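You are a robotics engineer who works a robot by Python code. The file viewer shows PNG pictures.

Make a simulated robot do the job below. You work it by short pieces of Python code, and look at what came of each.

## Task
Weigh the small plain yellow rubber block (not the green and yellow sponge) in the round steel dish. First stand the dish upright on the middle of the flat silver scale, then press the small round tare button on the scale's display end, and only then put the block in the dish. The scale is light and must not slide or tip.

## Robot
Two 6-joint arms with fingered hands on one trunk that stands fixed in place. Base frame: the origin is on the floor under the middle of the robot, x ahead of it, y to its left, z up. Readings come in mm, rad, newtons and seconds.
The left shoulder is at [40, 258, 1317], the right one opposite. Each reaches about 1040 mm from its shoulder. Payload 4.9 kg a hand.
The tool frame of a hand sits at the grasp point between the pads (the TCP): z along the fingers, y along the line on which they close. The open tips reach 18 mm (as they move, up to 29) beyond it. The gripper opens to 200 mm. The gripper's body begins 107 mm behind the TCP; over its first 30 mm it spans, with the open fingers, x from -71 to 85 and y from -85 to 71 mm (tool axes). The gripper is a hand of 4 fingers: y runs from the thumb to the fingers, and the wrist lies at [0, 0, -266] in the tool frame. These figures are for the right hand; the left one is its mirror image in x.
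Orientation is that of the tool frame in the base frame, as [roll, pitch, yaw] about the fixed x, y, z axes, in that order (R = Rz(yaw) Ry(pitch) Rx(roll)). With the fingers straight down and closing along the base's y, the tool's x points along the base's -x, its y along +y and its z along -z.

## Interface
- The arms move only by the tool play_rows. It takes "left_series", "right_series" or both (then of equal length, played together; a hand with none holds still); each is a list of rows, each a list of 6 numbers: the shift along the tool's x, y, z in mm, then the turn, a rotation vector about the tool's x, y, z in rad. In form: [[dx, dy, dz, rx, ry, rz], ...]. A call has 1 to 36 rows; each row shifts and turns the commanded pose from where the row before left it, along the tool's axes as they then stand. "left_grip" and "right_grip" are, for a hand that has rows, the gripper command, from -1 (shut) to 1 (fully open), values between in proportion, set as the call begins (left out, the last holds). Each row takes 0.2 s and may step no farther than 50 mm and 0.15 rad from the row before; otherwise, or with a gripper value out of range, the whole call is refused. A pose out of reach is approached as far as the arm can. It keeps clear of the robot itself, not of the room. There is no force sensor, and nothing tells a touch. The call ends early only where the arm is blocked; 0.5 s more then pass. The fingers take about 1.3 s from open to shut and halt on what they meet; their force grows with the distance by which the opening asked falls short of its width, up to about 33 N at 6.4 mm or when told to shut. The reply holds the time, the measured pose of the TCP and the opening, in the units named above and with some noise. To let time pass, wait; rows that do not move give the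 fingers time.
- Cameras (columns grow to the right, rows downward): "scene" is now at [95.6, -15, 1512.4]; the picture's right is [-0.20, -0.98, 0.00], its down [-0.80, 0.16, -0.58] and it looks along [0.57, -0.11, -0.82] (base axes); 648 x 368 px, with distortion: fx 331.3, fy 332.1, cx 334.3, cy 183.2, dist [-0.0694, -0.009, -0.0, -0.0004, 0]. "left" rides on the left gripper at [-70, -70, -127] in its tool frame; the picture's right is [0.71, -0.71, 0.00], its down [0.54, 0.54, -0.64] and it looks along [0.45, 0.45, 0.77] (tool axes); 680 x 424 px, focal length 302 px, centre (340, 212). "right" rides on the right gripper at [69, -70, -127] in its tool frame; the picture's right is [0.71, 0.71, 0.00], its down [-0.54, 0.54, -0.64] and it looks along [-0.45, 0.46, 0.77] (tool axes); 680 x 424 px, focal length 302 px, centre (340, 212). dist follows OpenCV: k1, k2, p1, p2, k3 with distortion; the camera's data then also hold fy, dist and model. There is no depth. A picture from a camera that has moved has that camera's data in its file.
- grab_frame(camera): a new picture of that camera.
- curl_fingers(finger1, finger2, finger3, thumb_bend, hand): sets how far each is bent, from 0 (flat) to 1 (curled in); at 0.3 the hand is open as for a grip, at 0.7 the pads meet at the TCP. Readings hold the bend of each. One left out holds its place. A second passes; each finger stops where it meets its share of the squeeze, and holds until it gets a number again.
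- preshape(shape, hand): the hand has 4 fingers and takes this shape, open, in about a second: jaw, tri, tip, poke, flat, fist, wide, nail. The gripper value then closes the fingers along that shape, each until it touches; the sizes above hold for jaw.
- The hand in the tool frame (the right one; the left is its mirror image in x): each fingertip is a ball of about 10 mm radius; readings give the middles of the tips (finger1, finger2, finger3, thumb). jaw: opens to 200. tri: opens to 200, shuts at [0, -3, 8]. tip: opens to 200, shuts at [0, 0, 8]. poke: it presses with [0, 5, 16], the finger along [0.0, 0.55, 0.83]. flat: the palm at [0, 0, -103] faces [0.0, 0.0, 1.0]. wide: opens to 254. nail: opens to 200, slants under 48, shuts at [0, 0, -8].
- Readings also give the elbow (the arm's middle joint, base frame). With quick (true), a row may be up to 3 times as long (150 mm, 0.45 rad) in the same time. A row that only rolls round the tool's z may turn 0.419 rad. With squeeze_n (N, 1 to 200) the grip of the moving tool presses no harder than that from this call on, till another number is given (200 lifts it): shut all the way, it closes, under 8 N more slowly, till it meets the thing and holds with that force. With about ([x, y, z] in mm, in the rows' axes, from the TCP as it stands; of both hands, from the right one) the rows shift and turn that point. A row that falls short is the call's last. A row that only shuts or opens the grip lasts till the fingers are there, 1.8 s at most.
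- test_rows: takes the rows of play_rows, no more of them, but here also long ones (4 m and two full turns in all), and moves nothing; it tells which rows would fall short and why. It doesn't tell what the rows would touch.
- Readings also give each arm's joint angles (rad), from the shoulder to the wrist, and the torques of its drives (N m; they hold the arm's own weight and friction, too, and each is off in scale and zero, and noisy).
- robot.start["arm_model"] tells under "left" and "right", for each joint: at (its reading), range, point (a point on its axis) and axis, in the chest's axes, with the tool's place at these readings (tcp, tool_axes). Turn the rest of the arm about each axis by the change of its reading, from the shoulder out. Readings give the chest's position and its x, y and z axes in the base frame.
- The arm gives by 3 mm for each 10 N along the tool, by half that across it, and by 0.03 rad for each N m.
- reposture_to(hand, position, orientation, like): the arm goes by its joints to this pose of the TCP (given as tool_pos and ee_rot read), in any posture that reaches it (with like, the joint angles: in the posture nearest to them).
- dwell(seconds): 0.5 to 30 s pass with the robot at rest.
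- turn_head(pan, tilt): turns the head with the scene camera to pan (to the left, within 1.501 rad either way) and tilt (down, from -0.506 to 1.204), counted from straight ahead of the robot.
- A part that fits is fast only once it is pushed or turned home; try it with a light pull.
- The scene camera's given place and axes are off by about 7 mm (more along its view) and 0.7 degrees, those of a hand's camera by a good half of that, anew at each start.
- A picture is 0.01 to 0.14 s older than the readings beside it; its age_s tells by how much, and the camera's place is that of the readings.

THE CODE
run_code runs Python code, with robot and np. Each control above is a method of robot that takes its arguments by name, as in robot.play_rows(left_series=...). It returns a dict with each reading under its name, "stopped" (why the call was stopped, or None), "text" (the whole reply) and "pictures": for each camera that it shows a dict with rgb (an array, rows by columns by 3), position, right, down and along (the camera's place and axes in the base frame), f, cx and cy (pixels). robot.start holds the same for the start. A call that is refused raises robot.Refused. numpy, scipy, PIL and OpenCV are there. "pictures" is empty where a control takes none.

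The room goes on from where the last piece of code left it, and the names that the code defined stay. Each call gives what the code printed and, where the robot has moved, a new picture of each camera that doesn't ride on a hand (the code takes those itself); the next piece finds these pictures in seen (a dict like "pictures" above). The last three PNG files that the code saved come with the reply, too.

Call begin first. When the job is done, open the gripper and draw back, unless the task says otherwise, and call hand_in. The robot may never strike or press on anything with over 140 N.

Request:
begin()

```text
The code runs in /workdir/runs/start0.
time: 0.0
left_tool_pos: [737.3, 259.8, 895.3]
left_ee_rot: [3.14, 0.002, -3.14]
left_finger_gap: 199.8
left_shape: jaw
left_bend: [0.3, 0.3, 0.3, 0.3]
left_fingertips: [[-110.2, 0.3, 8.1], [0.7, 110.2, 8.1], [110.9, 0.8, 8.5], [-0.2, -109.7, 7.3]]
left_joint angles: [0.852, 0.0, 0.0, 0.962, 0.827, -2.281, 2.4]
left_joint torques: [26.22, -3.28, -3.34, 14.05, -0.01, 0.13, -0.24]
left_elbow: [341.8, 257.8, 1094.4]
right_tool_pos: [480.5, -546.3, 1102.8]
right_ee_rot: [3.14, 0.002, 2.649]
right_finger_gap: 200.1
right_shape: jaw
right_bend: [0.3, 0.3, 0.3, 0.3]
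right_fingertips: [[110.1, 0.4, 7.7], [-0.3, 108.8, 8.4], [-109.5, 0.0, 8.4], [0.4, -109.4, 8.0]]
right_joint angles: [-0.147, 1.951, 0.0, 1.813, -1.707, 1.595, 1.82]
right_joint torques: [18.68, 29.77, -1.01, -4.8, -0.29, 0.13, -0.03]
right_elbow: [92.4, -605.5, 1450.2]
chest position: [0.1, -0.8, 1316.8]
chest axes: [[1.0, 0.0, 0.0], [0.0, 1.0, 0.0], [0.0, 0.0, 1.0]]
head pan, tilt: [-0.197, 0.955]
at 0 s; pictures: scene
```

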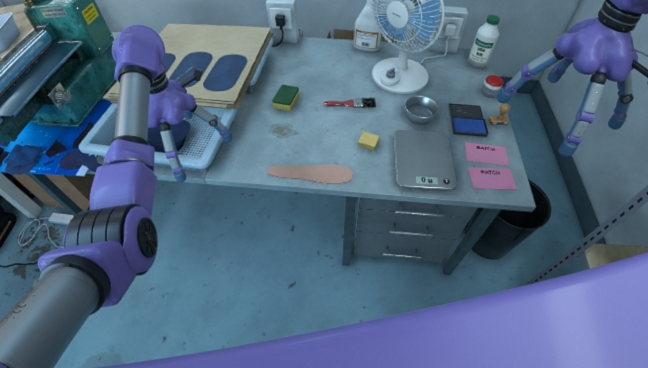

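```python
from PIL import Image
import cv2, json
print(robot.start.keys())
print(robot.start['arm_model'])
def save(p,name,scale=1,crop=None):
    im=Image.fromarray(p['rgb'])
    if crop: im=im.crop(crop)
    im=im.resize((int(im.width*scale),int(im.height*scale)),Image.BICUBIC)
    im.save(name)
s=robot.grab_frame(camera='scene')
print({k:(v if k!='rgb' else v.shape) for k,v in s['pictures']['scene'].items()})
S0=s['pictures']['scene']
save(S0,'s.png',5,(330,70,560,220))
r=robot.grab_frame(camera='right')['pictures']['right']; save(r,'r.png',2)
l=robot.grab_frame(camera='left')['pictures']['left']; save(l,'l.png',2)
print({k:(v if k!='rgb' else v.shape) for k,v in r.items()})
R0=r;L0=l
```

```text
dict_keys(['stopped', 'text', 'time', 'left_tool_pos', 'left_ee_rot', 'left_finger_gap', 'left_shape', 'left_bend', 'left_fingertips', 'left_joint angles', 'left_joint torques', 'left_elbow', 'right_tool_pos', 'right_ee_rot', 'right_finger_gap', 'right_shape', 'right_bend', 'right_fingertips', 'right_joint angles', 'right_joint torques', 'right_elbow', 'chest position', 'chest axes', 'head pan, tilt', 'pictures', 'arm_model'])
{'left': {'at': [0.85102, -0.00017, 0.0, 0.96203, 0.82781, -2.28184, 2.39896], 'range': [[-1.15192, 2.96706], [-0.40143, 2.56563], [0.0, 0.0], [0.03491, 2.51327], [-2.86234, 2.86234], [-2.86234, 2.86234], [-3.00197, 3.00197]], 'point': [[40.0, 181.6, 0.0], [40.0, 258.1, 0.0], [124.2, 258.1, -73.8], [342.2, 258.1, -221.3], [473.7, 258.0, -222.6], [736.3, 258.0, -157.6], [736.3, 258.1, -212.6]], 'axis': [[0.0, -1.0, 0.0], [0.6592, 0.0, 0.752], [0.0, 0.0, 0.0], [-0.0001, -1.0, 0.0001], [-0.9708, 0.0001, -0.24], [-0.6387, -0.5857, 0.4991], [-0.0008, -0.001, 1.0]], 'slides': [False, False, False, False, False, False, False], 'tcp': [736.5, 258.3, -423.4], 'tool_axes':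 [[-1.0, 0.0005, -0.0008], [0.0005, 1.0, 0.001], [0.0008, 0.001, -1.0]]}, 'right': {'at': [-0.14661, 1.95215, 0.0, 1.8134, -1.70746, 1.5961, 1.82108], 'range': [[-1.15192, 2.96706], [-0.40143, 2.56563], [0.0, 0.0], [0.03491, 2.51327], [-2.86234, 2.86234], [-2.86234, 2.86234], [-3.00197, 3.00197]], 'point': [[40.0, -181.7, 0.0], [40.0, -258.1, 0.0], [46.1, -362.0, 41.2], [92.7, -604.5, 132.6], [222.8, -605.6, 113.8], [479.1, -545.3, 51.5], [479.1, -545.3, -3.5]], 'axis': [[0.0, -1.0, 0.0], [-0.9893, 0.0, 0.1461], [0.0, 0.0, 0.0], [0.1356, 0.3721, 0.9182], [0.9473, 0.2229, -0.2303], [0.2087, 0.8405, -0.5], [0.001, 0.0, -1.0]], 'slides': [False, False, False, False, False, False, False], 'tcp': [479.4, -545.3, -214.2], 'tool_axes': [[-0.8809, 0.4733, -0.0009], [0.4733, 0.8809, 0.0005], [0.001, 0.0, -1.0]]}}
{'position': array([  95.6,  -15. , 1512.4]), 'right': array([-0.1956, -0.9807,  0.    ]), 'down': array([-0.8001,  0.1596, -0.5783]), 'along': array([ 0.5671, -0.1131, -0.8158]), 'f': 331.3, 'cx': 334.3, 'cy': 183.2, 'fy': 332.1, 'dist': array([-0.0694, -0.009 , -0.    , -0.0004,  0.    ]), 'model': 'radial', 'age_s': 0.029, 'rgb': (368, 648, 3)}
{'position': array([ 384.7, -572.8, 1229.7]), 'right': array([-2.876e-01,  9.578e-01, -4.000e-04]), 'down': array([0.7326, 0.2202, 0.6441]), 'along': array([ 0.617 ,  0.1849, -0.765 ]), 'f': 301.8, 'cx': 340.0, 'cy': 212.0, 'age_s': 0.048, 'rgb': (424, 680, 3)}
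at 0 s; pictures: s.png, r.png, l.png
```

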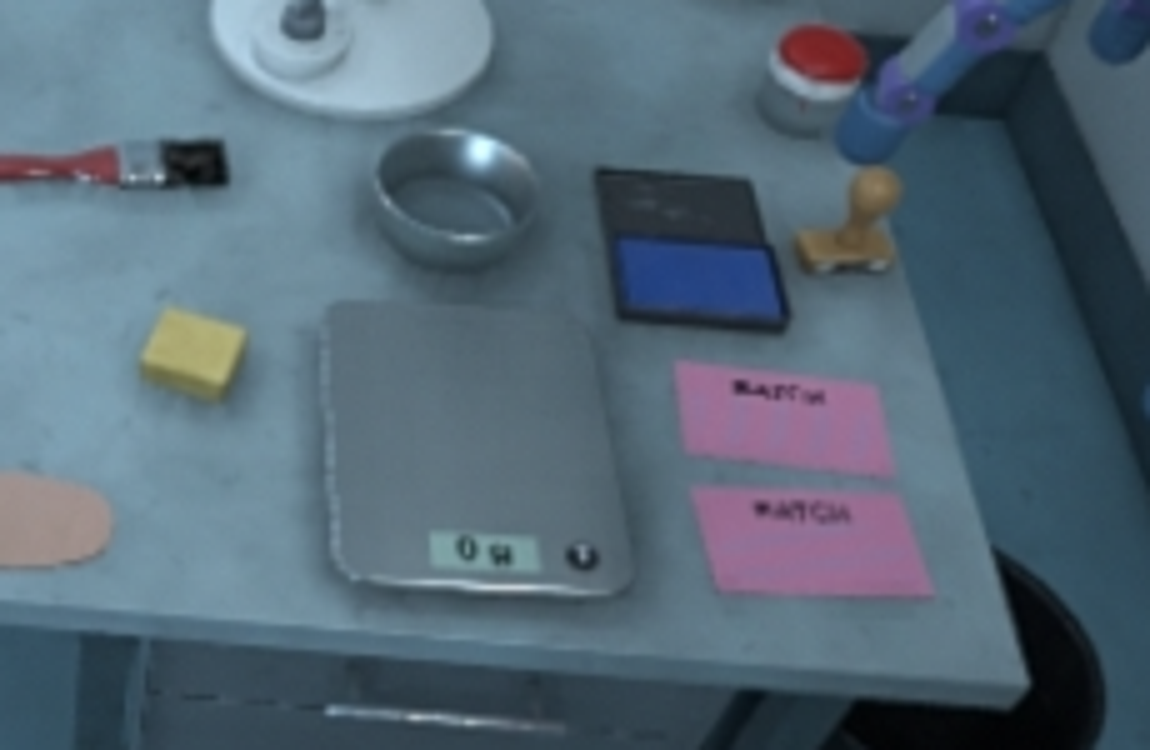

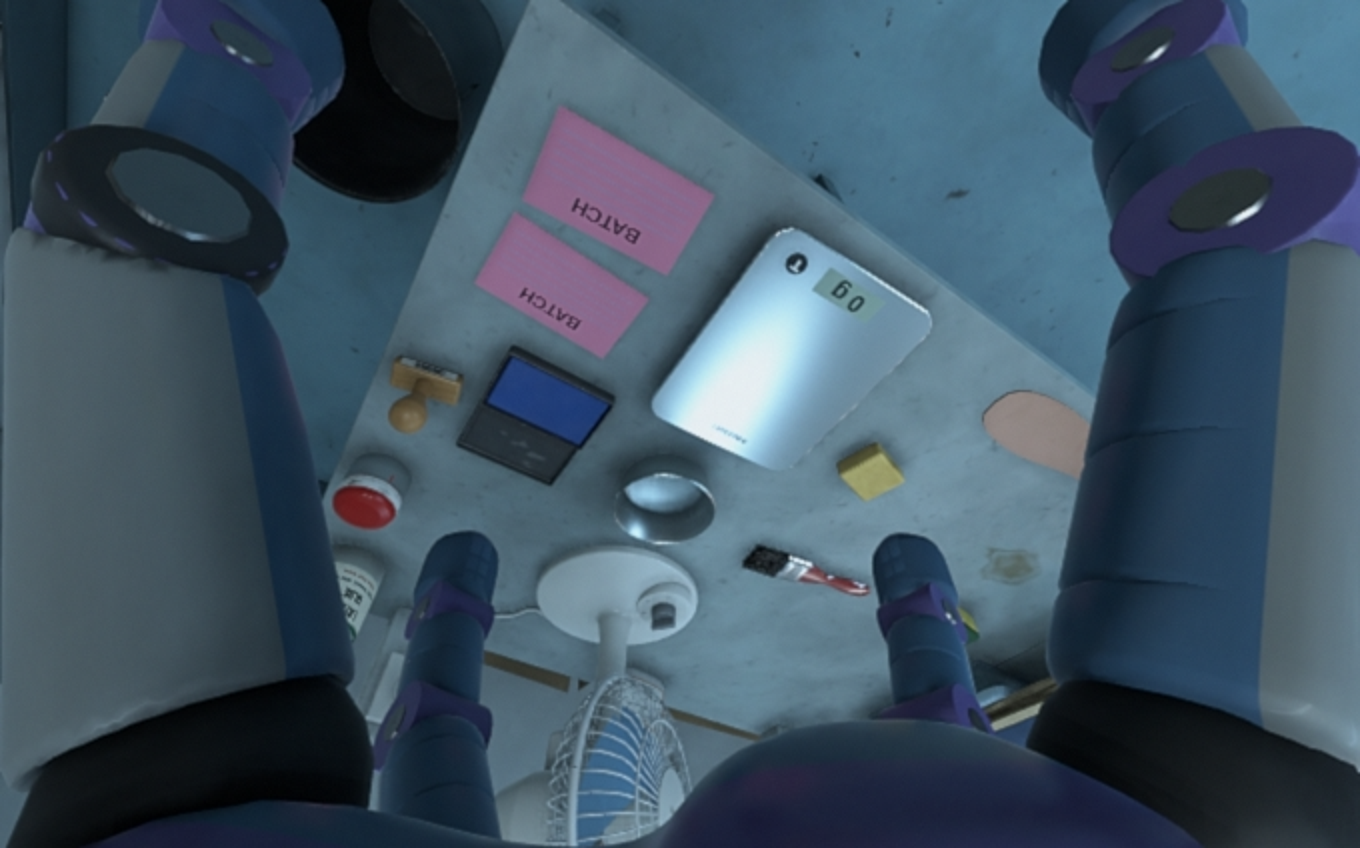

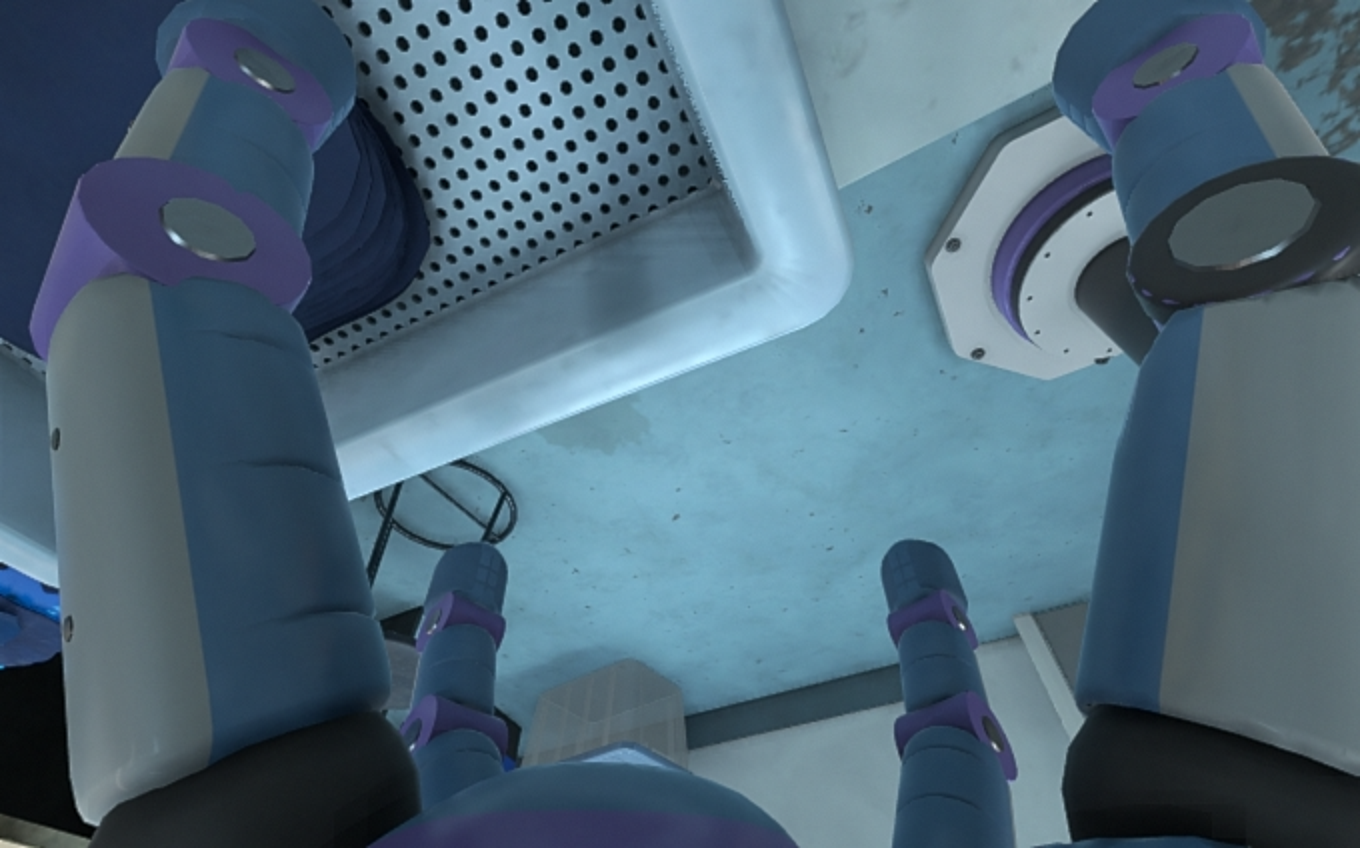

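```python
from scipy.spatial.transform import Rotation as Rot
np.set_printoptions(precision=1,suppress=True,linewidth=150)
def ray(p,u,v):
    fy=p.get('fy',p['f'])
    if 'dist' in p and p['dist'] is not None:
        K=np.array([[p['f'],0,p['cx']],[0,fy,p['cy']],[0,0,1]])
        x,y=cv2.undistortPoints(np.array([[[u,v]]],float),K,np.array(p['dist'],float))[0,0]
    else:
        x,y=(u-p['cx'])/p['f'],(v-p['cy'])/fy
    d=x*np.array(p['right'])+y*np.array(p['down'])+np.array(p['along'])
    return np.array(p['position'],float),d/np.linalg.norm(d)
def proj(p,X):
    X=np.atleast_2d(np.array(X,float))-p['position']
    z=X@p['along'];x=X@p['right']/z;y=X@p['down']/z
    if 'dist' in p and p['dist'] is not None:
        k1,k2,p1,p2,k3=p['dist'];r2=x*x+y*y;k=1+k1*r2+k2*r2*r2+k3*r2**3
        x,y=x*k+2*p1*x*y+p2*(r2+2*x*x),y*k+p1*(r2+2*y*y)+2*p2*x*y
    return np.stack([p['cx']+p['f']*x,p['cy']+p.get('fy',p['f'])*y],1)
def tri(obs):
    A=np.zeros((3,3));b=np.zeros(3);rs=[]
    for p,u,v in obs:
        o,d=ray(p,u,v);M=np.eye(3)-np.outer(d,d);A+=M;b+=M@o;rs.append((o,M))
    X=np.linalg.solve(A,b)
    return X,np.array([np.linalg.norm(M@(X-o)) for o,M in rs])
def onz(p,u,v,z):
    o,d=ray(p,u,v);return o+d*(z-o[2])/d[2]
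def sc(X,Y): return (S0,330+(X+.5)/5-.5,70+(Y+.5)/5-.5)
def rc(X,Y): return (R0,(X+.5)/2-.5,(Y+.5)/2-.5)
for n,a,b in [('button',(582,555),(796,263)),('card1 fr',(934,596),(561,106)),('card1 fl',(718,593),(714,196)),('card1 bl',(692,488),(668,275)),('card2 bl',(675,361),(604,358)),('tablecorner',(1029,683),(533,-8)),('dishrim',(456,185),(665,508)),('block',(194,345),(872,474)),('display',(485,552),(848,294)),('red',(822,53),(365,507)),('pad bl',(596,170),(551,485))]:
    print(n,*tri([sc(*a),rc(*b)]))
```

```text
button [ 560.3 -423.1  773.2] [2.5 2.5]
card1 fr [ 507.2 -626.1  750. ] [2.4 2.4]
card1 fl [ 534.3 -500.8  752.4] [3.6 3.6]
card1 bl [ 606.8 -517.2  754.8] [4.3 4.3]
card2 bl [ 704.3 -551.2  754.3] [5. 5.]
tablecorner [ 446.5 -656.2  742.6] [3. 3.]
dishrim [ 846.5 -450.1  791.6] [5.8 5.8]
block [ 754.2 -251.1  775.1] [3.4 3.4]
display [ 573.1 -370.4  773.2] [2.6 2.6]
red [ 918.4 -749.   804.6] [7. 7.]
pad bl [ 878.6 -571.5  759.7] [7.4 7.4]
at 0 s; pictures: none, as the robot has not moved
```

```python
print('fan base',onz(S0,400,75,760),onz(S0,400,93,755))
for n,a in [('sc bl',(325,302)),('sc br',(587,308)),('sc fl',(335,585)),('sc fr',(635,595))]:
    print(n,onz(*sc(*a),770))
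r=robot.turn_head(pan=-0.45,tilt=0.7)
S1=robot.grab_frame(camera='scene')['pictures']['scene']
save(S1,'s.png',2.5)
print(r['text'])
```

```text
fan base [1047.7 -450.9  760. ] [ 956.3 -421.6  755. ]
sc bl [ 773.6 -341.7  770. ]
sc br [ 737.7 -502.4  770. ]
sc fl [ 567.2 -282.8  770. ]
sc fr [ 528.3 -443.4  770. ]
time: 1.2
left_tool_pos: [737.3, 259.8, 895.3]
left_ee_rot: [3.14, 0.002, -3.14]
left_finger_gap: 199.8
left_shape: jaw
left_bend: [0.3, 0.3, 0.3, 0.3]
left_fingertips: [[-110.2, 0.3, 8.1], [0.7, 110.2, 8.1], [110.9, 0.8, 8.5], [-0.2, -109.7, 7.3]]
left_joint angles: [0.852, 0.0, 0.0, 0.962, 0.827, -2.281, 2.4]
left_joint torques: [25.66, -2.62, -2.69, 14.21, -0.2, -0.03, -0.19]
left_elbow: [341.8, 257.8, 1094.4]
right_tool_pos: [480.5, -546.3, 1102.8]
right_ee_rot: [-3.141, 0.003, 2.647]
right_finger_gap: 200.1
right_shape: jaw
right_bend: [0.3, 0.3, 0.3, 0.3]
right_fingertips: [[110.1, 0.4, 7.7], [-0.3, 108.8, 8.4], [-109.5, 0.0, 8.4], [0.4, -109.4, 8.0]]
right_joint angles: [-0.147, 1.953, 0.0, 1.813, -1.707, 1.595, 1.82]
right_joint torques: [17.91, 29.05, -1.14, -4.97, -0.29, 0.32, -0.05]
right_elbow: [92.4, -605.5, 1450.2]
chest position: [0.1, -0.8, 1316.8]
chest axes: [[1.0, 0.0, 0.0], [0.0, 1.0, 0.0], [0.0, 0.0, 1.0]]
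head pan, tilt: [-0.45, 0.702]
at 1 s; pictures: scene, s.png
```

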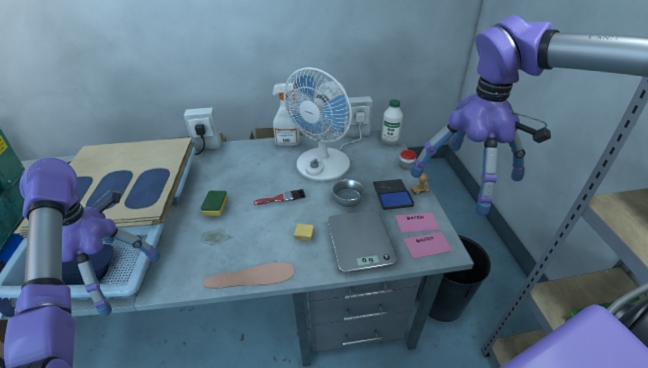

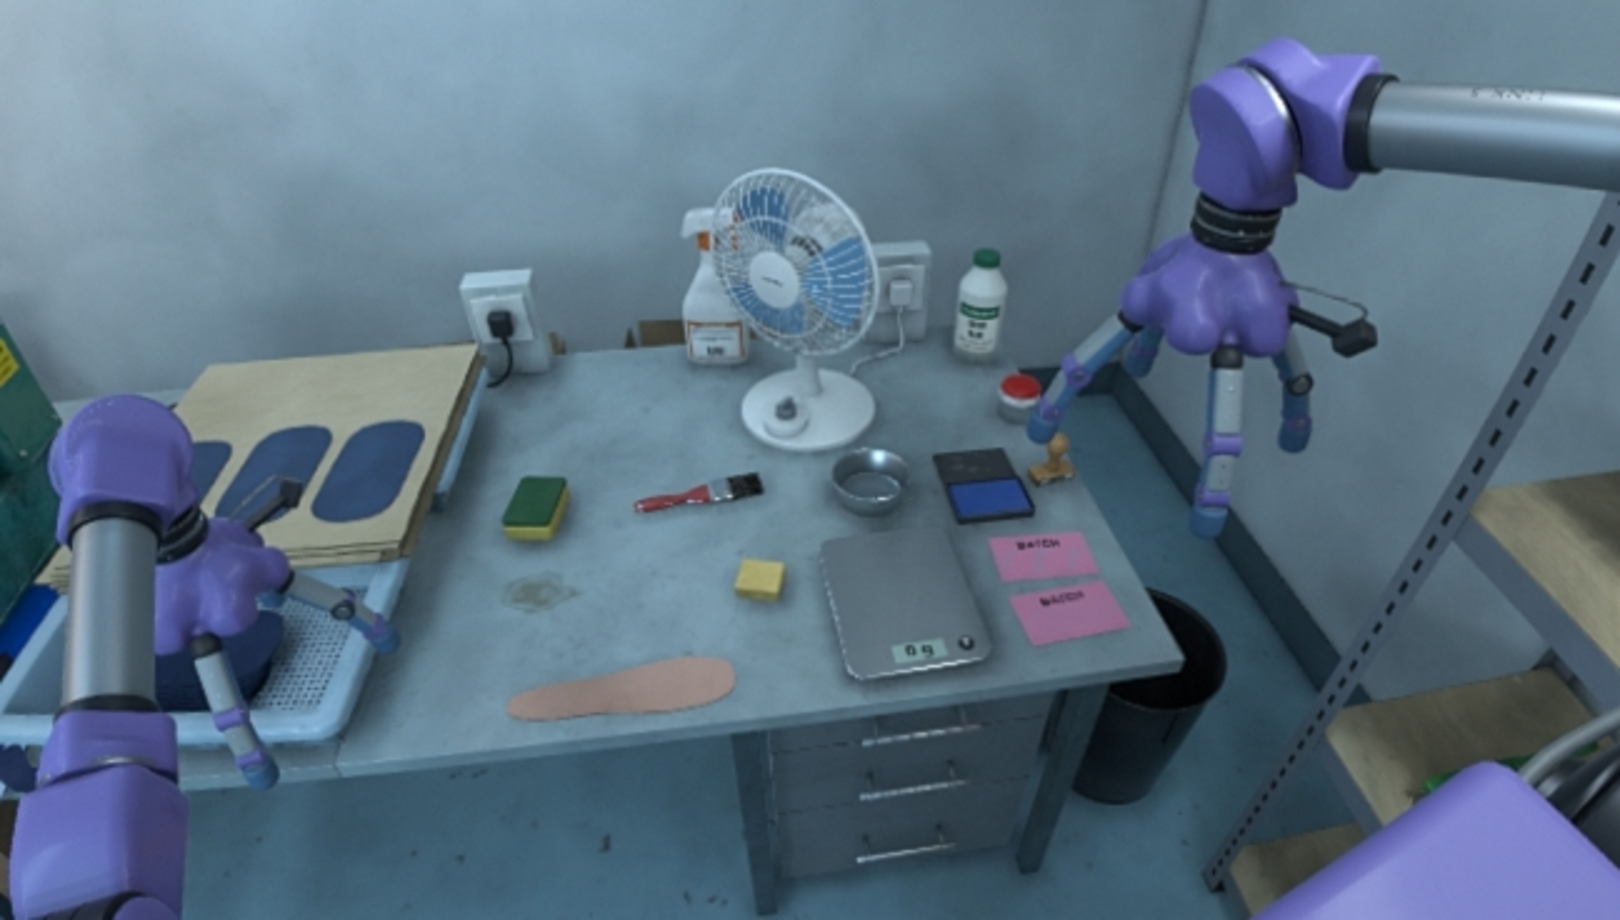

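```python
ST={'r':r}
def upd(r):
    ST['r']=r
    if r.get('stopped'): print('STOPPED',r['stopped'])
    return r
def pose():
    r=ST['r'];return np.array(r['right_tool_pos'],float),Rot.from_euler('xyz',r['right_ee_rot']).as_matrix()
def show():
    r=ST['r']
    print('t',r['time'],'pos',r['right_tool_pos'],'rot',r['right_ee_rot'],'gap',r['right_finger_gap'],'bend',r['right_bend'],'\n tips',r['right_fingertips'],'\n q',r['right_joint angles'],'elbow',r['right_elbow'],'\n tau',r['right_joint torques'])
def tipsW():
    p,R=pose();return p+np.array(ST['r']['right_fingertips'])@R.T
for shp in ['tip','tri','poke','nail','fist','jaw']:
    upd(robot.preshape(shape=shp,hand='right')); print(shp,ST['r']['right_bend'],ST['r']['right_fingertips'],ST['r']['right_finger_gap'])
    if shp in('tip','poke'):
        save(robot.grab_frame(camera='scene')['pictures']['scene'],shp+'.png',4,(390,60,590,240))
for b in [0,0.15,0.5,0.6]:
    upd(robot.curl_fingers(finger1=b,finger3=b,hand='right')); print(b,ST['r']['right_bend'],ST['r']['right_fingertips'])
for b in [0.8,0.9,1.0]:
    upd(robot.curl_fingers(finger1=b,finger3=0.3,hand='right')); print(b,ST['r']['right_bend'],ST['r']['right_fingertips'])
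save(robot.grab_frame(camera='scene')['pictures']['scene'],'curl.png',4,(390,60,590,240))
```

```text
tip [0.0, 0.3, 0.0, 0.3] [[142.2, 0.2, -9.8], [-0.3, 108.8, 8.4], [-142.1, -0.2, -11.1], [0.4, -109.4, 8.0]] 200.1
tri [0.29, 0.3, 0.29, 0.3] [[111.1, -0.6, 8.6], [-0.3, 108.8, 8.4], [-111.6, -0.2, 8.4], [0.4, -109.4, 8.0]] 200.2
poke [0.75, 0.76, 0.75, 0.82] [[32.2, 0.3, -36.3], [-0.1, 30.2, -37.4], [-32.1, 0.5, -33.6], [0.0, 5.1, 5.4]] 0.2
nail [0.0, 0.32, 0.04, 0.31] [[143.1, 0.3, -10.4], [0.4, 105.8, 8.8], [-138.5, 0.0, -7.6], [0.1, -108.0, 8.2]] 192.6
fist [0.76, 0.76, 0.76, 0.97] [[6.1, -8.9, -8.4], [-2.0, 1.8, -6.2], [-5.0, -12.0, -7.6], [0.3, 1.4, -23.1]] 0.0
jaw [0.39, 0.37, 0.39, 0.3] [[86.1, -5.3, 14.3], [-0.3, 91.6, 13.3], [-85.9, -4.0, 15.1], [-0.8, -102.7, 11.2]] 197.5
0 [0.11, 0.3, 0.12, 0.3] [[136.5, 0.7, -8.0], [0.0, 109.2, 7.6], [-137.0, 0.1, -8.2], [-0.3, -109.8, 8.6]]
0.15 [0.15, 0.3, 0.15, 0.3] [[131.5, 0.2, -4.5], [0.0, 109.2, 7.6], [-132.5, -0.1, -4.8], [-0.2, -108.9, 8.4]]
0.5 [0.42, 0.3, 0.43, 0.31] [[78.0, 0.4, 14.0], [0.0, 109.2, 7.6], [-76.4, -0.3, 13.0], [-0.2, -108.9, 8.4]]
0.6 [0.6, 0.3, 0.6, 0.33] [[34.7, 1.0, 8.3], [0.0, 109.2, 7.6], [-34.7, 0.1, 7.6], [-0.1, -110.4, 8.4]]
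0.8 [0.76, 0.3, 0.37, 0.33] [[-0.7, 0.0, -4.9], [0.0, 109.2, 7.6], [-93.0, 0.1, 11.3], [-0.1, -110.4, 8.4]]
0.9 [0.89, 0.3, 0.3, 0.33] [[-21.8, -0.2, -32.2], [0.0, 109.2, 7.6], [-110.4, -0.1, 8.7], [-0.1, -110.4, 8.4]]
1.0 [0.99, 0.3, 0.3, 0.33] [[-25.7, -0.3, -56.8], [0.0, 109.2, 7.6], [-110.4, -0.1, 8.7], [-0.1, -110.4, 8.4]]
at 16 s; pictures: scene, tip.png, poke.png, curl.png
```

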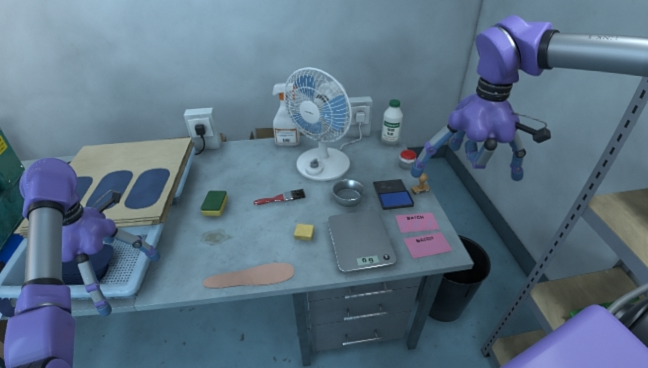

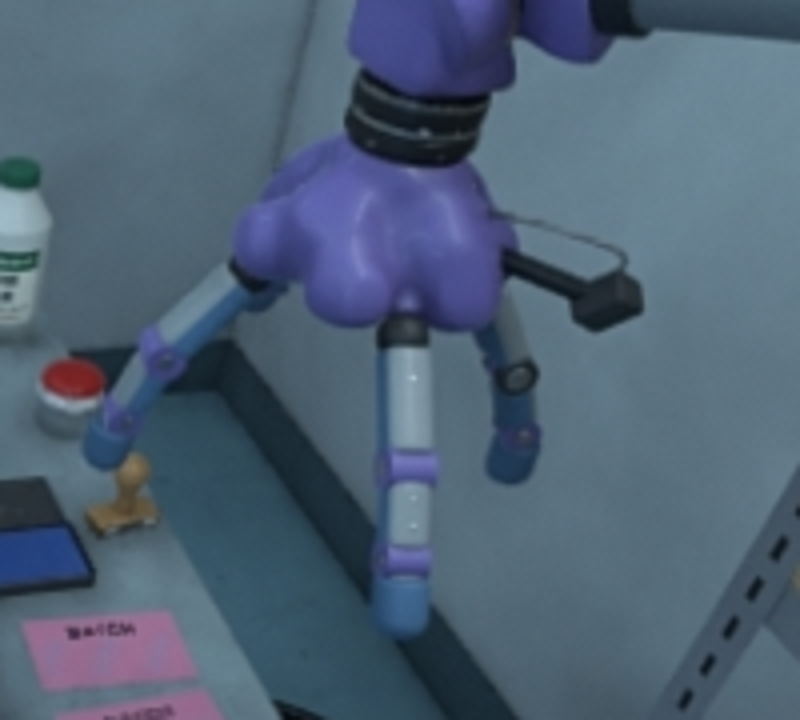

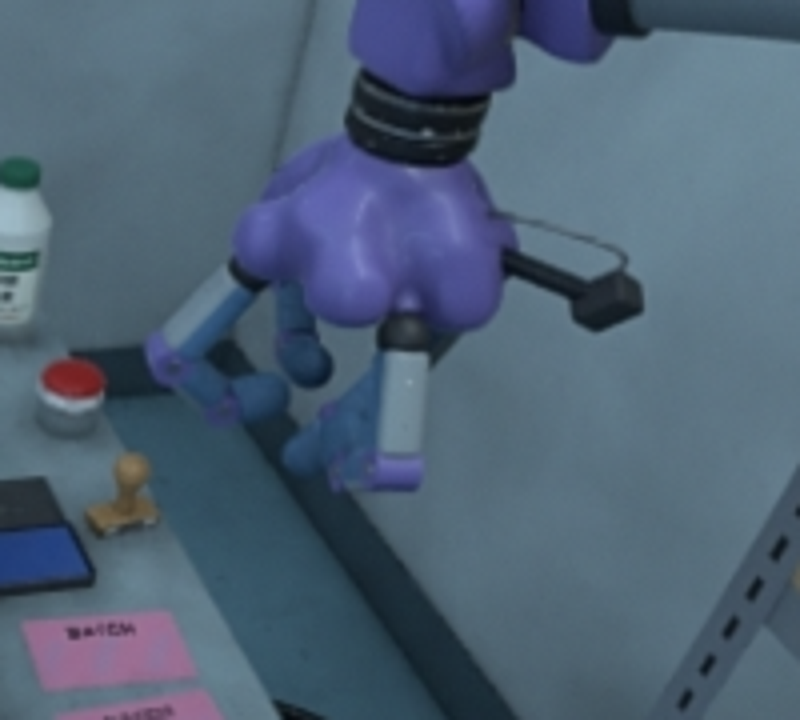

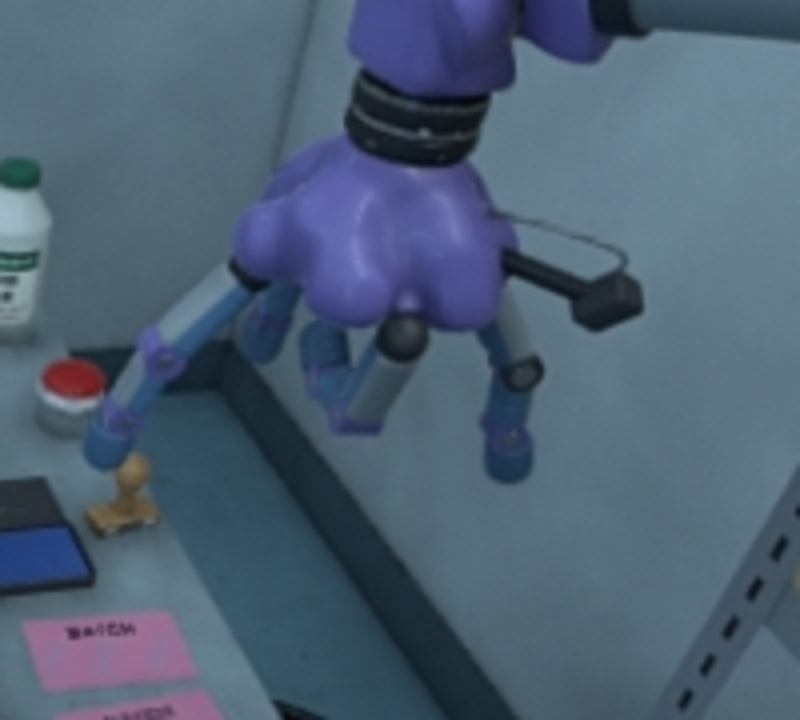

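```python
AM=robot.start['arm_model']['right'];CH=np.array([0,0,1317.])
def fk(q):
    R=np.eye(3);t=np.zeros(3);pts=[]
    for i in range(7):
        a=np.array(AM['axis'][i]);pt=np.array(AM['point'][i])
        pts.append(R@pt+t+CH)
        if np.linalg.norm(a)<.5: continue
        Ri=Rot.from_rotvec(a/np.linalg.norm(a)*(q[i]-AM['at'][i])).as_matrix()
        t=R@(pt-Ri@pt)+t;R=R@Ri
    return R@np.array(AM['tcp'])+t+CH,R@np.array(AM['tool_axes']).T,np.array(pts)
from scipy.optimize import least_squares
def ik(p,R,q0=None):
    if q0 is None:q0=ST['r']['right_joint angles']
    idx=[0,1,3,4,5,6];lo=np.array(AM['range'])[idx,0];hi=np.array(AM['range'])[idx,1]
    def full(x):
        q=np.zeros(7);q[idx]=x;return q
    def f(x):
        pp,RR,_=fk(full(x));return np.r_[pp-p,300*Rot.from_matrix(RR@R.T).as_rotvec()]
    s=least_squares(f,np.clip(np.array(q0)[idx],lo+1e-3,hi-1e-3),bounds=(lo,hi))
    return full(s.x),np.linalg.norm(s.fun)
def ori(yaw,tilt=0,az=0):
    # yaw: heading offset of the straight-down hand (0: tool x along -X); tilt fingers outward toward azimuth az
    R=Rot.from_euler('z',yaw,degrees=True).as_matrix()@np.diag([-1.,1,-1])
    a=np.radians(az);ax=np.array([np.sin(a),-np.cos(a),0])
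    return Rot.from_rotvec(ax*np.radians(tilt)).as_matrix()@R
def rows_to(p1,R1,p0=None,R0_=None,step=25,rstep=0.08,n=None):
    if p0 is None:p0,R0_=CMD
    p1=np.array(p1,float);rv=Rot.from_matrix(R0_.T@R1).as_rotvec()
    if n is None:n=max(1,int(np.ceil(max(np.linalg.norm(p1-p0)/step,np.linalg.norm(rv)/rstep))))
    rows=[];R=R0_.copy();dR=Rot.from_rotvec(rv/n).as_matrix()
    for i in range(n):
        rows.append([float(v) for v in np.r_[R.T@(p1-p0)/n,rv/n]]);R=R@dR
    return rows
CMD=pose()
def go(p1,R1=None,step=25,rstep=0.08,verbose=True,**kw):
    global CMD
    if R1 is None:R1=CMD[1]
    rows=rows_to(p1,R1,step=step,rstep=rstep)
    for i in range(0,len(rows),36):
        r=upd(robot.play_rows(right_series=rows[i:i+36],**kw))
        if r.get('stopped'):
            CMD=pose();show();return r
    CMD=(np.array(p1,float),R1)
    p,R=pose()
    if verbose: print('at',p,'err',p-CMD[0],'rot err deg',np.degrees(Rot.from_matrix(R@R1.T).as_rotvec()),'gap',r['right_finger_gap'])
    return r
def test(p1,R1): 
    t=robot.test_rows(right_series=rows_to(p1,R1,step=45,rstep=.14)); print(t['text'])
print(ori(0,20,0)[:,2])
np.set_printoptions(precision=2)
for nm,p,ts in [('dish',(846,-450,785),(20,25,30,35,40)),('rim',(800,-440,783),(10,15,20,25)),('block',(754,-251,772),(0,5,10,15))]:
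    for t in ts:
        az=np.degrees(np.arctan2(p[1]+258,p[0]-40))
        q,e=ik(np.array(p),ori(az,t,az));print(nm,t,q,round(e,1),fk(q)[2][3])
test((620,-420,1020),ori(-28))
```

```text
[ 0.3  0.  -0.9]
dish 20 [-1.15  2.57  0.    1.42 -1.72 -0.14  3.  ] 183.9 [ 339.25 -461.38 1414.37]
dish 25 [-1.15  2.57  0.    1.41 -1.72 -0.15  3.  ] 176.0 [ 339.25 -461.38 1414.37]
dish 30 [-1.15  2.57  0.    1.42 -1.42 -0.17  2.7 ] 170.9 [ 339.25 -461.38 1414.37]
dish 35 [-1.15  2.57  0.    1.45 -0.99 -0.21  2.29] 167.4 [ 339.25 -461.38 1414.37]
dish 40 [ 0.77  0.29  0.    0.56 -2.86  0.74  1.16] 52.4 [ 311.87 -363.77 1081.9 ]
rim 10 [-1.15  2.57  0.    1.49 -1.74 -0.09  3.  ] 178.6 [ 339.25 -461.38 1414.37]
rim 15 [-1.15  2.57  0.    1.48 -1.74 -0.11  3.  ] 165.7 [ 339.25 -461.38 1414.37]
rim 20 [-1.15  2.57  0.    1.47 -1.73 -0.12  3.  ] 155.4 [ 339.25 -461.38 1414.37]
rim 25 [-1.15  2.57  0.    1.45 -1.73 -0.13  3.  ] 148.3 [ 339.25 -461.38 1414.37]
block 0 [-1.1   2.57  0.    1.69 -1.86 -0.24  3.  ] 254.0 [ 333.73 -461.38 1429.93]
block 5 [-1.1   2.57  0.    1.68 -1.86 -0.26  3.  ] 242.2 [ 334.07 -461.38 1429.04]
block 10 [-1.11  2.57  0.    1.66 -1.85 -0.28  3.  ] 232.2 [ 334.5  -461.38 1427.9 ]
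block 15 [-1.11  2.57  0.    1.67 -1.61 -0.3   2.76] 223.8 [ 335.26 -461.38 1425.87]
right hand would fall short: row 4, 5 (row 4: joint 2 at its end (1 is at the shoulder); short by 27.0 mm and 0.0 rad; no clear posture reaches the last pose from here; it does with the tool turned by [0.227, -0.122, 0.0] rad about the base axes)
right fingertips at the last pose, as now bent (base frame): [[641.0, -431.0, 1076.0], [669.0, -322.0, 1012.0], [716.0, -470.0, 1012.0], [567.0, -516.0, 1012.0]]
at 16 s; pictures: scene
```

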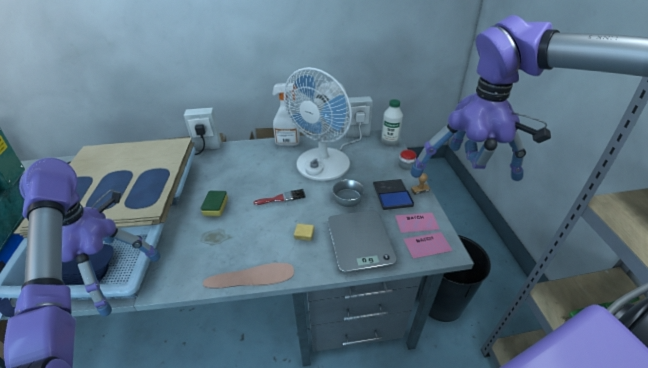

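```python
rng=np.random.default_rng(0)
def allik(p,R,n=30):
    sols=[];RG=np.array(AM['range'])
    for i in range(n):
        q0=RG[:,0]+(RG[:,1]-RG[:,0])*rng.random(7)
        q,e=ik(np.array(p,float),R,q0)
        if e<1 and not any(np.abs(q-s).max()<.05 for s in sols):sols.append(q)
    return sols
import time;t0=time.time()
for nm,p,ts in [('dish',(846,-450,785),(25,30,35,40)),('rim',(800,-440,783),(15,20,25)),('block',(754,-251,772),(0,10,15)),('scale',(652,-393,805),(0,20,33)),('button',(560,-423,790),(0,20)),('view',(650,-400,950),(0,20,33))]:
    for t in ts:
        az=np.degrees(np.arctan2(p[1]+258,p[0]-40))
        for q in allik(p,ori(az,t,az),14): print(nm,t,q,fk(q)[2][3])
print(time.time()-t0)
```

```text
dish 25 [ 1.04  0.22  0.    0.26  0.38 -1.02 -1.28] [ 370.42 -338.95 1160.03]
dish 30 [ 0.85  0.22  0.    0.57  0.41 -1.07 -1.23] [ 334.73 -341.03 1101.11]
dish 35 [ 0.75  0.23  0.    0.71  0.39 -1.01 -1.22] [ 311.39 -342.15 1072.79]
dish 40 [ 0.67  0.23  0.    0.81  0.36 -0.93 -1.22] [ 291.58 -342.69 1052.61]
rim 15 [ 0.94  0.23  0.    0.48  0.52 -1.38 -1.14] [ 352.48 -341.65 1127.98]
rim 20 [ 0.8   0.23  0.    0.7   0.53 -1.38 -1.12] [ 323.16 -344.05 1087.25]
rim 25 [ 0.7   0.24  0.    0.84  0.52 -1.32 -1.11] [ 299.04 -345.91 1060.99]
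block 0 [ 0.97 -0.01  0.    0.44  2.62  1.69  1.05] [ 366.29 -254.6  1132.95]
block 0 [ 0.97 -0.01  0.    0.44  0.51 -1.69 -1.06] [ 366.13 -254.62 1132.66]
block 10 [ 0.71 -0.01  0.    0.88  0.51 -1.71 -1.05] [ 309.18 -254.37 1056.46]
block 10 [ 0.71 -0.01  0.    0.88  2.61  1.71  1.05] [ 309.28 -254.35 1056.56]
block 15 [ 0.63 -0.01  0.    1.01  2.64  1.65  1.07] [ 286.03 -254.25 1034.5 ]
block 15 [ 0.63 -0.01  0.    1.01  0.49 -1.65 -1.08] [ 285.94 -254.27 1034.42]
scale 0 [ 0.55  0.25  0.    1.2   0.99 -2.2  -0.67] [ 257.47 -350.16 1026.17]
scale 0 [0.55 0.25 0.   1.2  2.58 2.2  0.92] [ 257.55 -350.12 1026.21]
scale 20 [0.28 0.28 0.   1.55 2.79 1.8  1.21] [ 170.87 -362.24  981.77]
scale 33 [ 0.12  0.29  0.    1.69  0.58 -1.48 -0.88] [ 116.12 -365.82  966.35]
scale 33 [0.12 0.29 0.   1.69 2.86 1.48 1.4 ] [ 116.57 -364.61  966.08]
button 0 [0.28 0.4  0.   1.52 2.72 2.26 1.04] [ 165.92 -402.28  994.96]
button 0 [ 0.28  0.4   0.    1.52  1.21 -2.26 -0.47] [ 165.85 -402.34  994.96]
button 20 [ 0.02  0.45  0.    1.79  0.87 -1.77 -0.62] [  79.06 -420.1   981.47]
view 0 [0.66 0.3  0.   1.39 2.12 2.86 0.44] [ 285.16 -369.22 1056.42]
view 0 [ 0.66  0.3   0.    1.39  1.56 -2.86 -0.11] [ 285.14 -369.24 1056.41]
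view 20 [ 0.41  0.37  0.    1.74  1.11 -2.27 -0.49] [ 209.78 -391.73 1010.94]
view 20 [0.41 0.37 0.   1.74 2.62 2.27 1.01] [ 209.86 -391.66 1010.95]
view 33 [0.25 0.41 0.   1.9  2.79 1.91 1.28] [ 154.98 -405.62  992.39]
view 33 [ 0.24  0.41  0.    1.9   0.88 -1.91 -0.63] [ 154.88 -405.72  992.4 ]
21.27829074859619
at 16 s; pictures: none, as the robot has not moved
```

```python
print('shelf post foot',onz(S1,486,353,0))
upd(robot.preshape(shape='jaw',hand='right'))
pT=np.array([560,-470,1030.]);RT=ori(-20,30,-20)
qT,e=ik(pT,RT,[0.41,0.37,0,1.74,1.11,-2.27,-0.49]);print(qT,e)
q0=np.array(ST['r']['right_joint angles'])
for s in np.linspace(0,1,11):
    p,R,pts=fk(q0+(qT-q0)*s);print(round(s,1),p,R[:,2],'elbow',pts[3],'wrist',pts[5])
```

```text
shelf post foot [ 353.73 -932.87    0.  ]
[ 0.09  1.06  0.    2.13  1.39 -1.89 -0.17] 7.413021619228413e-13
0.0 [ 479.11 -545.13 1102.36] [-0.  0. -1.] elbow [  92.69 -604.66 1449.19] wrist [ 479.11 -545.58 1368.06]
0.1 [ 536.16 -460.92 1105.04] [ 0.24  0.31 -0.92] elbow [  85.64 -615.62 1419.23] wrist [ 471.95 -542.86 1349.49]
0.2 [ 592.95 -395.   1147.31] [ 0.48  0.54 -0.7 ] elbow [  79.98 -623.73 1388.18] wrist [ 465.7  -537.31 1332.1 ]
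0.3 [ 643.64 -368.14 1211.1 ] [ 0.69  0.61 -0.4 ] elbow [  75.8  -628.94 1356.34] wrist [ 460.28 -529.19 1316.17]
0.4 [ 683.09 -385.65 1268.47] [ 0.86  0.5  -0.13] elbow [  73.16 -631.2  1324.03] wrist [ 455.6  -518.77 1301.93]
0.5 [ 707.36 -434.75 1294.05] [0.96 0.27 0.02] elbow [  72.1  -630.49 1291.56] wrist [ 451.53 -506.34 1289.58]
0.6 [ 713.6  -490.84 1276.07] [ 1.    0.   -0.01] elbow [  72.61 -626.82 1259.26] wrist [ 447.93 -492.19 1279.28]
0.7 [ 700.16 -529.06 1220.54] [ 0.96 -0.2  -0.19] elbow [  74.69 -620.22 1227.45] wrist [ 444.64 -476.64 1271.13]
0.8 [ 667.21 -535.31 1146.96] [ 0.85 -0.28 -0.45] elbow [  78.29 -610.74 1196.45] wrist [ 441.51 -459.99 1265.21]
0.9 [ 618.03 -511.08 1078.16] [ 0.68 -0.26 -0.69] elbow [  83.33 -598.45 1166.55] wrist [ 438.38 -442.55 1261.53]
1.0 [ 560. -470. 1030.] [ 0.47 -0.17 -0.87] elbow [  89.72 -583.46 1138.05] wrist [ 435.07 -424.63 1260.07]
at 17 s; pictures: scene
```

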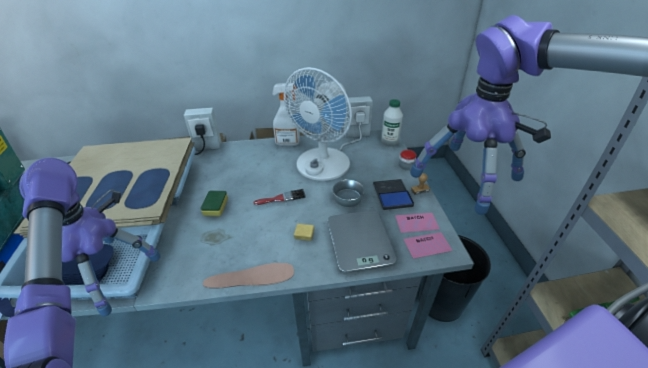

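```python
def eul(R): return [float(v) for v in Rot.from_matrix(R).as_euler('xyz')]
try:
    upd(robot.reposture_to(hand='right',position=[float(v) for v in pT],orientation=eul(RT),like=[float(v) for v in qT]))
    CMD=(pT,RT)
except robot.Refused as e: print('refused',e)
show()
def cam(c='right'): return robot.grab_frame(camera=c)['pictures'][c]
R1=cam();save(R1,'r.png',2)
```

```text
t 23.8 pos [559.8, -470.0, 1029.9] rot [3.137, 0.523, 2.79] gap 199.1 bend [0.3, 0.3, 0.3, 0.29] 
 tips [[108.9, 1.0, 8.0], [-0.4, 109.9, 7.9], [-110.4, -0.1, 8.7], [-0.3, -110.6, 8.2]] 
 q [0.093, 1.065, 0.0, 2.128, 1.393, -1.881, -0.171] elbow [88.4, -585.1, 1138.7] 
 tau [18.1, 23.29, -0.93, 8.36, -0.78, -0.01, 0.04]
at 24 s; pictures: scene, r.png
```

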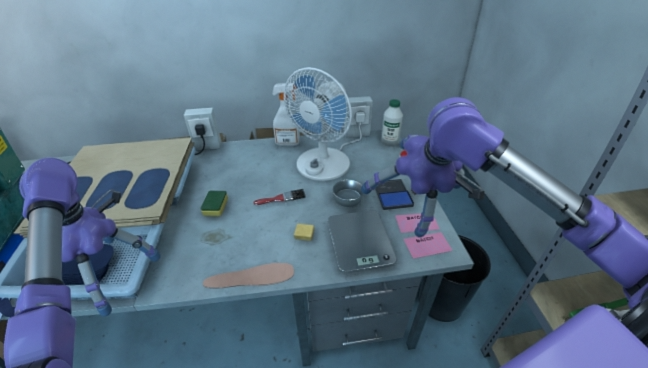

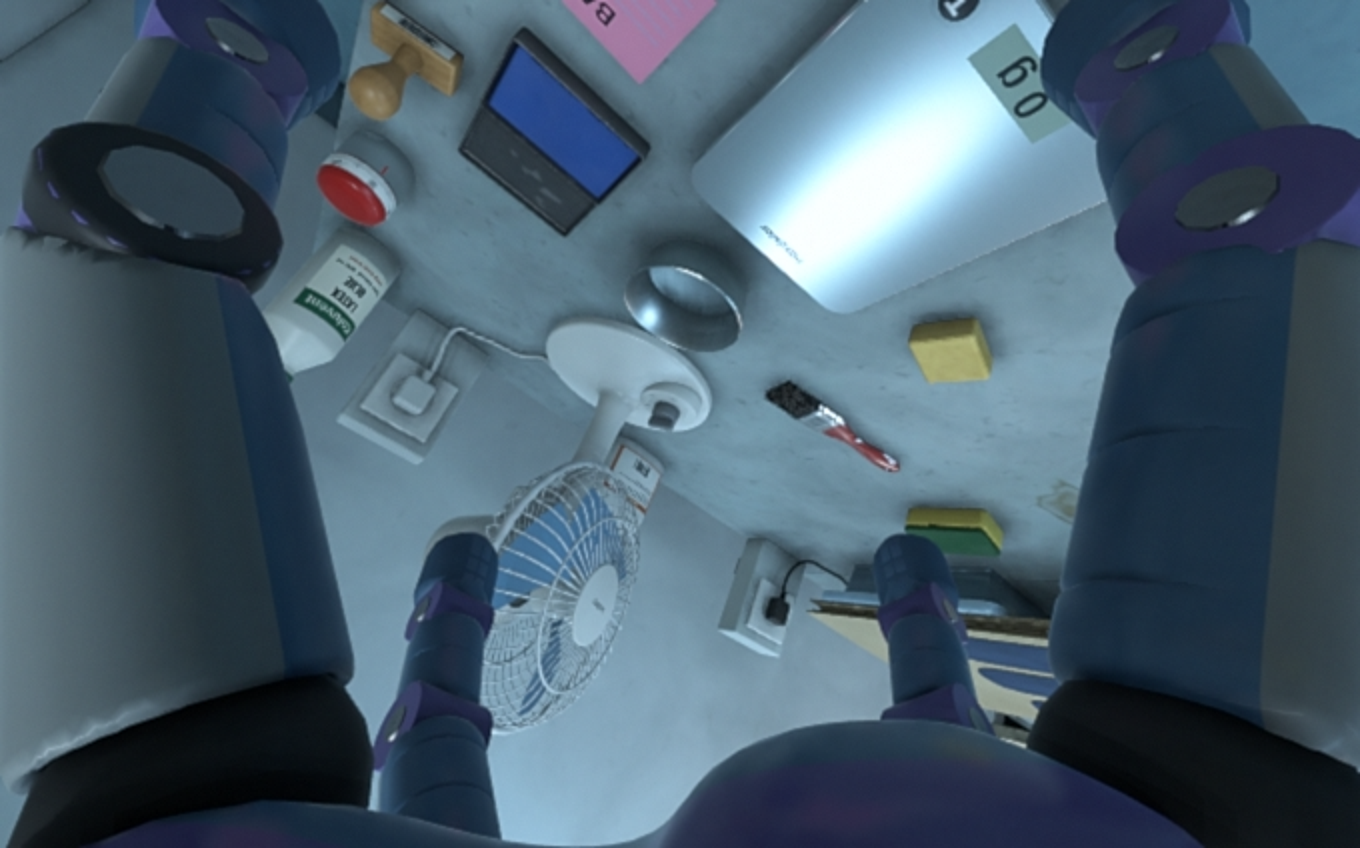

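```python
print('fan hub',tri([(S1,774/2.5,279/2.5),(R1,598/2,605/2)]))
go((600,-410,900),ori(-15,10,-15));show()
R2=cam();save(R2,'r2.png',2)
go((730,-420,900),ori(-15,20,-15));show()
R3=cam();save(R3,'r3.png',2)
```

```text
fan hub (array([1005.27, -388.14, 1023.73]), array([1.84, 1.84]))
at [ 602.7 -409.3  899.4] err [ 2.7  0.7 -0.6] rot err deg [-0.02  0.04  0.01] gap 199.1
t 25.5 pos [602.7, -409.3, 899.4] rot [-3.141, 0.174, 2.88] gap 199.1 bend [0.3, 0.3, 0.3, 0.29] 
 tips [[108.9, 1.0, 8.0], [-0.4, 109.9, 7.9], [-110.4, -0.1, 8.7], [-0.3, -110.6, 8.2]] 
 q [0.353, 0.403, 0.0, 1.7, 1.278, -2.398, -0.367] elbow [190.8, -406.5, 1005.8] 
 tau [24.98, 12.48, -1.37, 16.57, -0.44, 0.18, 0.01]
at [ 730.  -419.2  899.6] err [ 0.   0.8 -0.4] rot err deg [ 0.01  0.18 -0.11] gap 199.1
t 27.1 pos [730.0, -419.2, 899.6] rot [-3.141, 0.346, 2.878] gap 199.1 bend [0.3, 0.3, 0.3, 0.29] 
 tips [[108.9, 1.0, 8.0], [-0.4, 109.9, 7.9], [-110.4, -0.1, 8.7], [-0.3, -110.6, 8.2]] 
 q [0.579, 0.286, 0.0, 1.356, 0.829, -1.958, -0.745] elbow [262.9, -362.6, 1036.0] 
 tau [32.08, 8.4, -1.7, 17.13, -0.36, 0.47, -0.09]
at 27 s; pictures: scene, r2.png, r3.png
```

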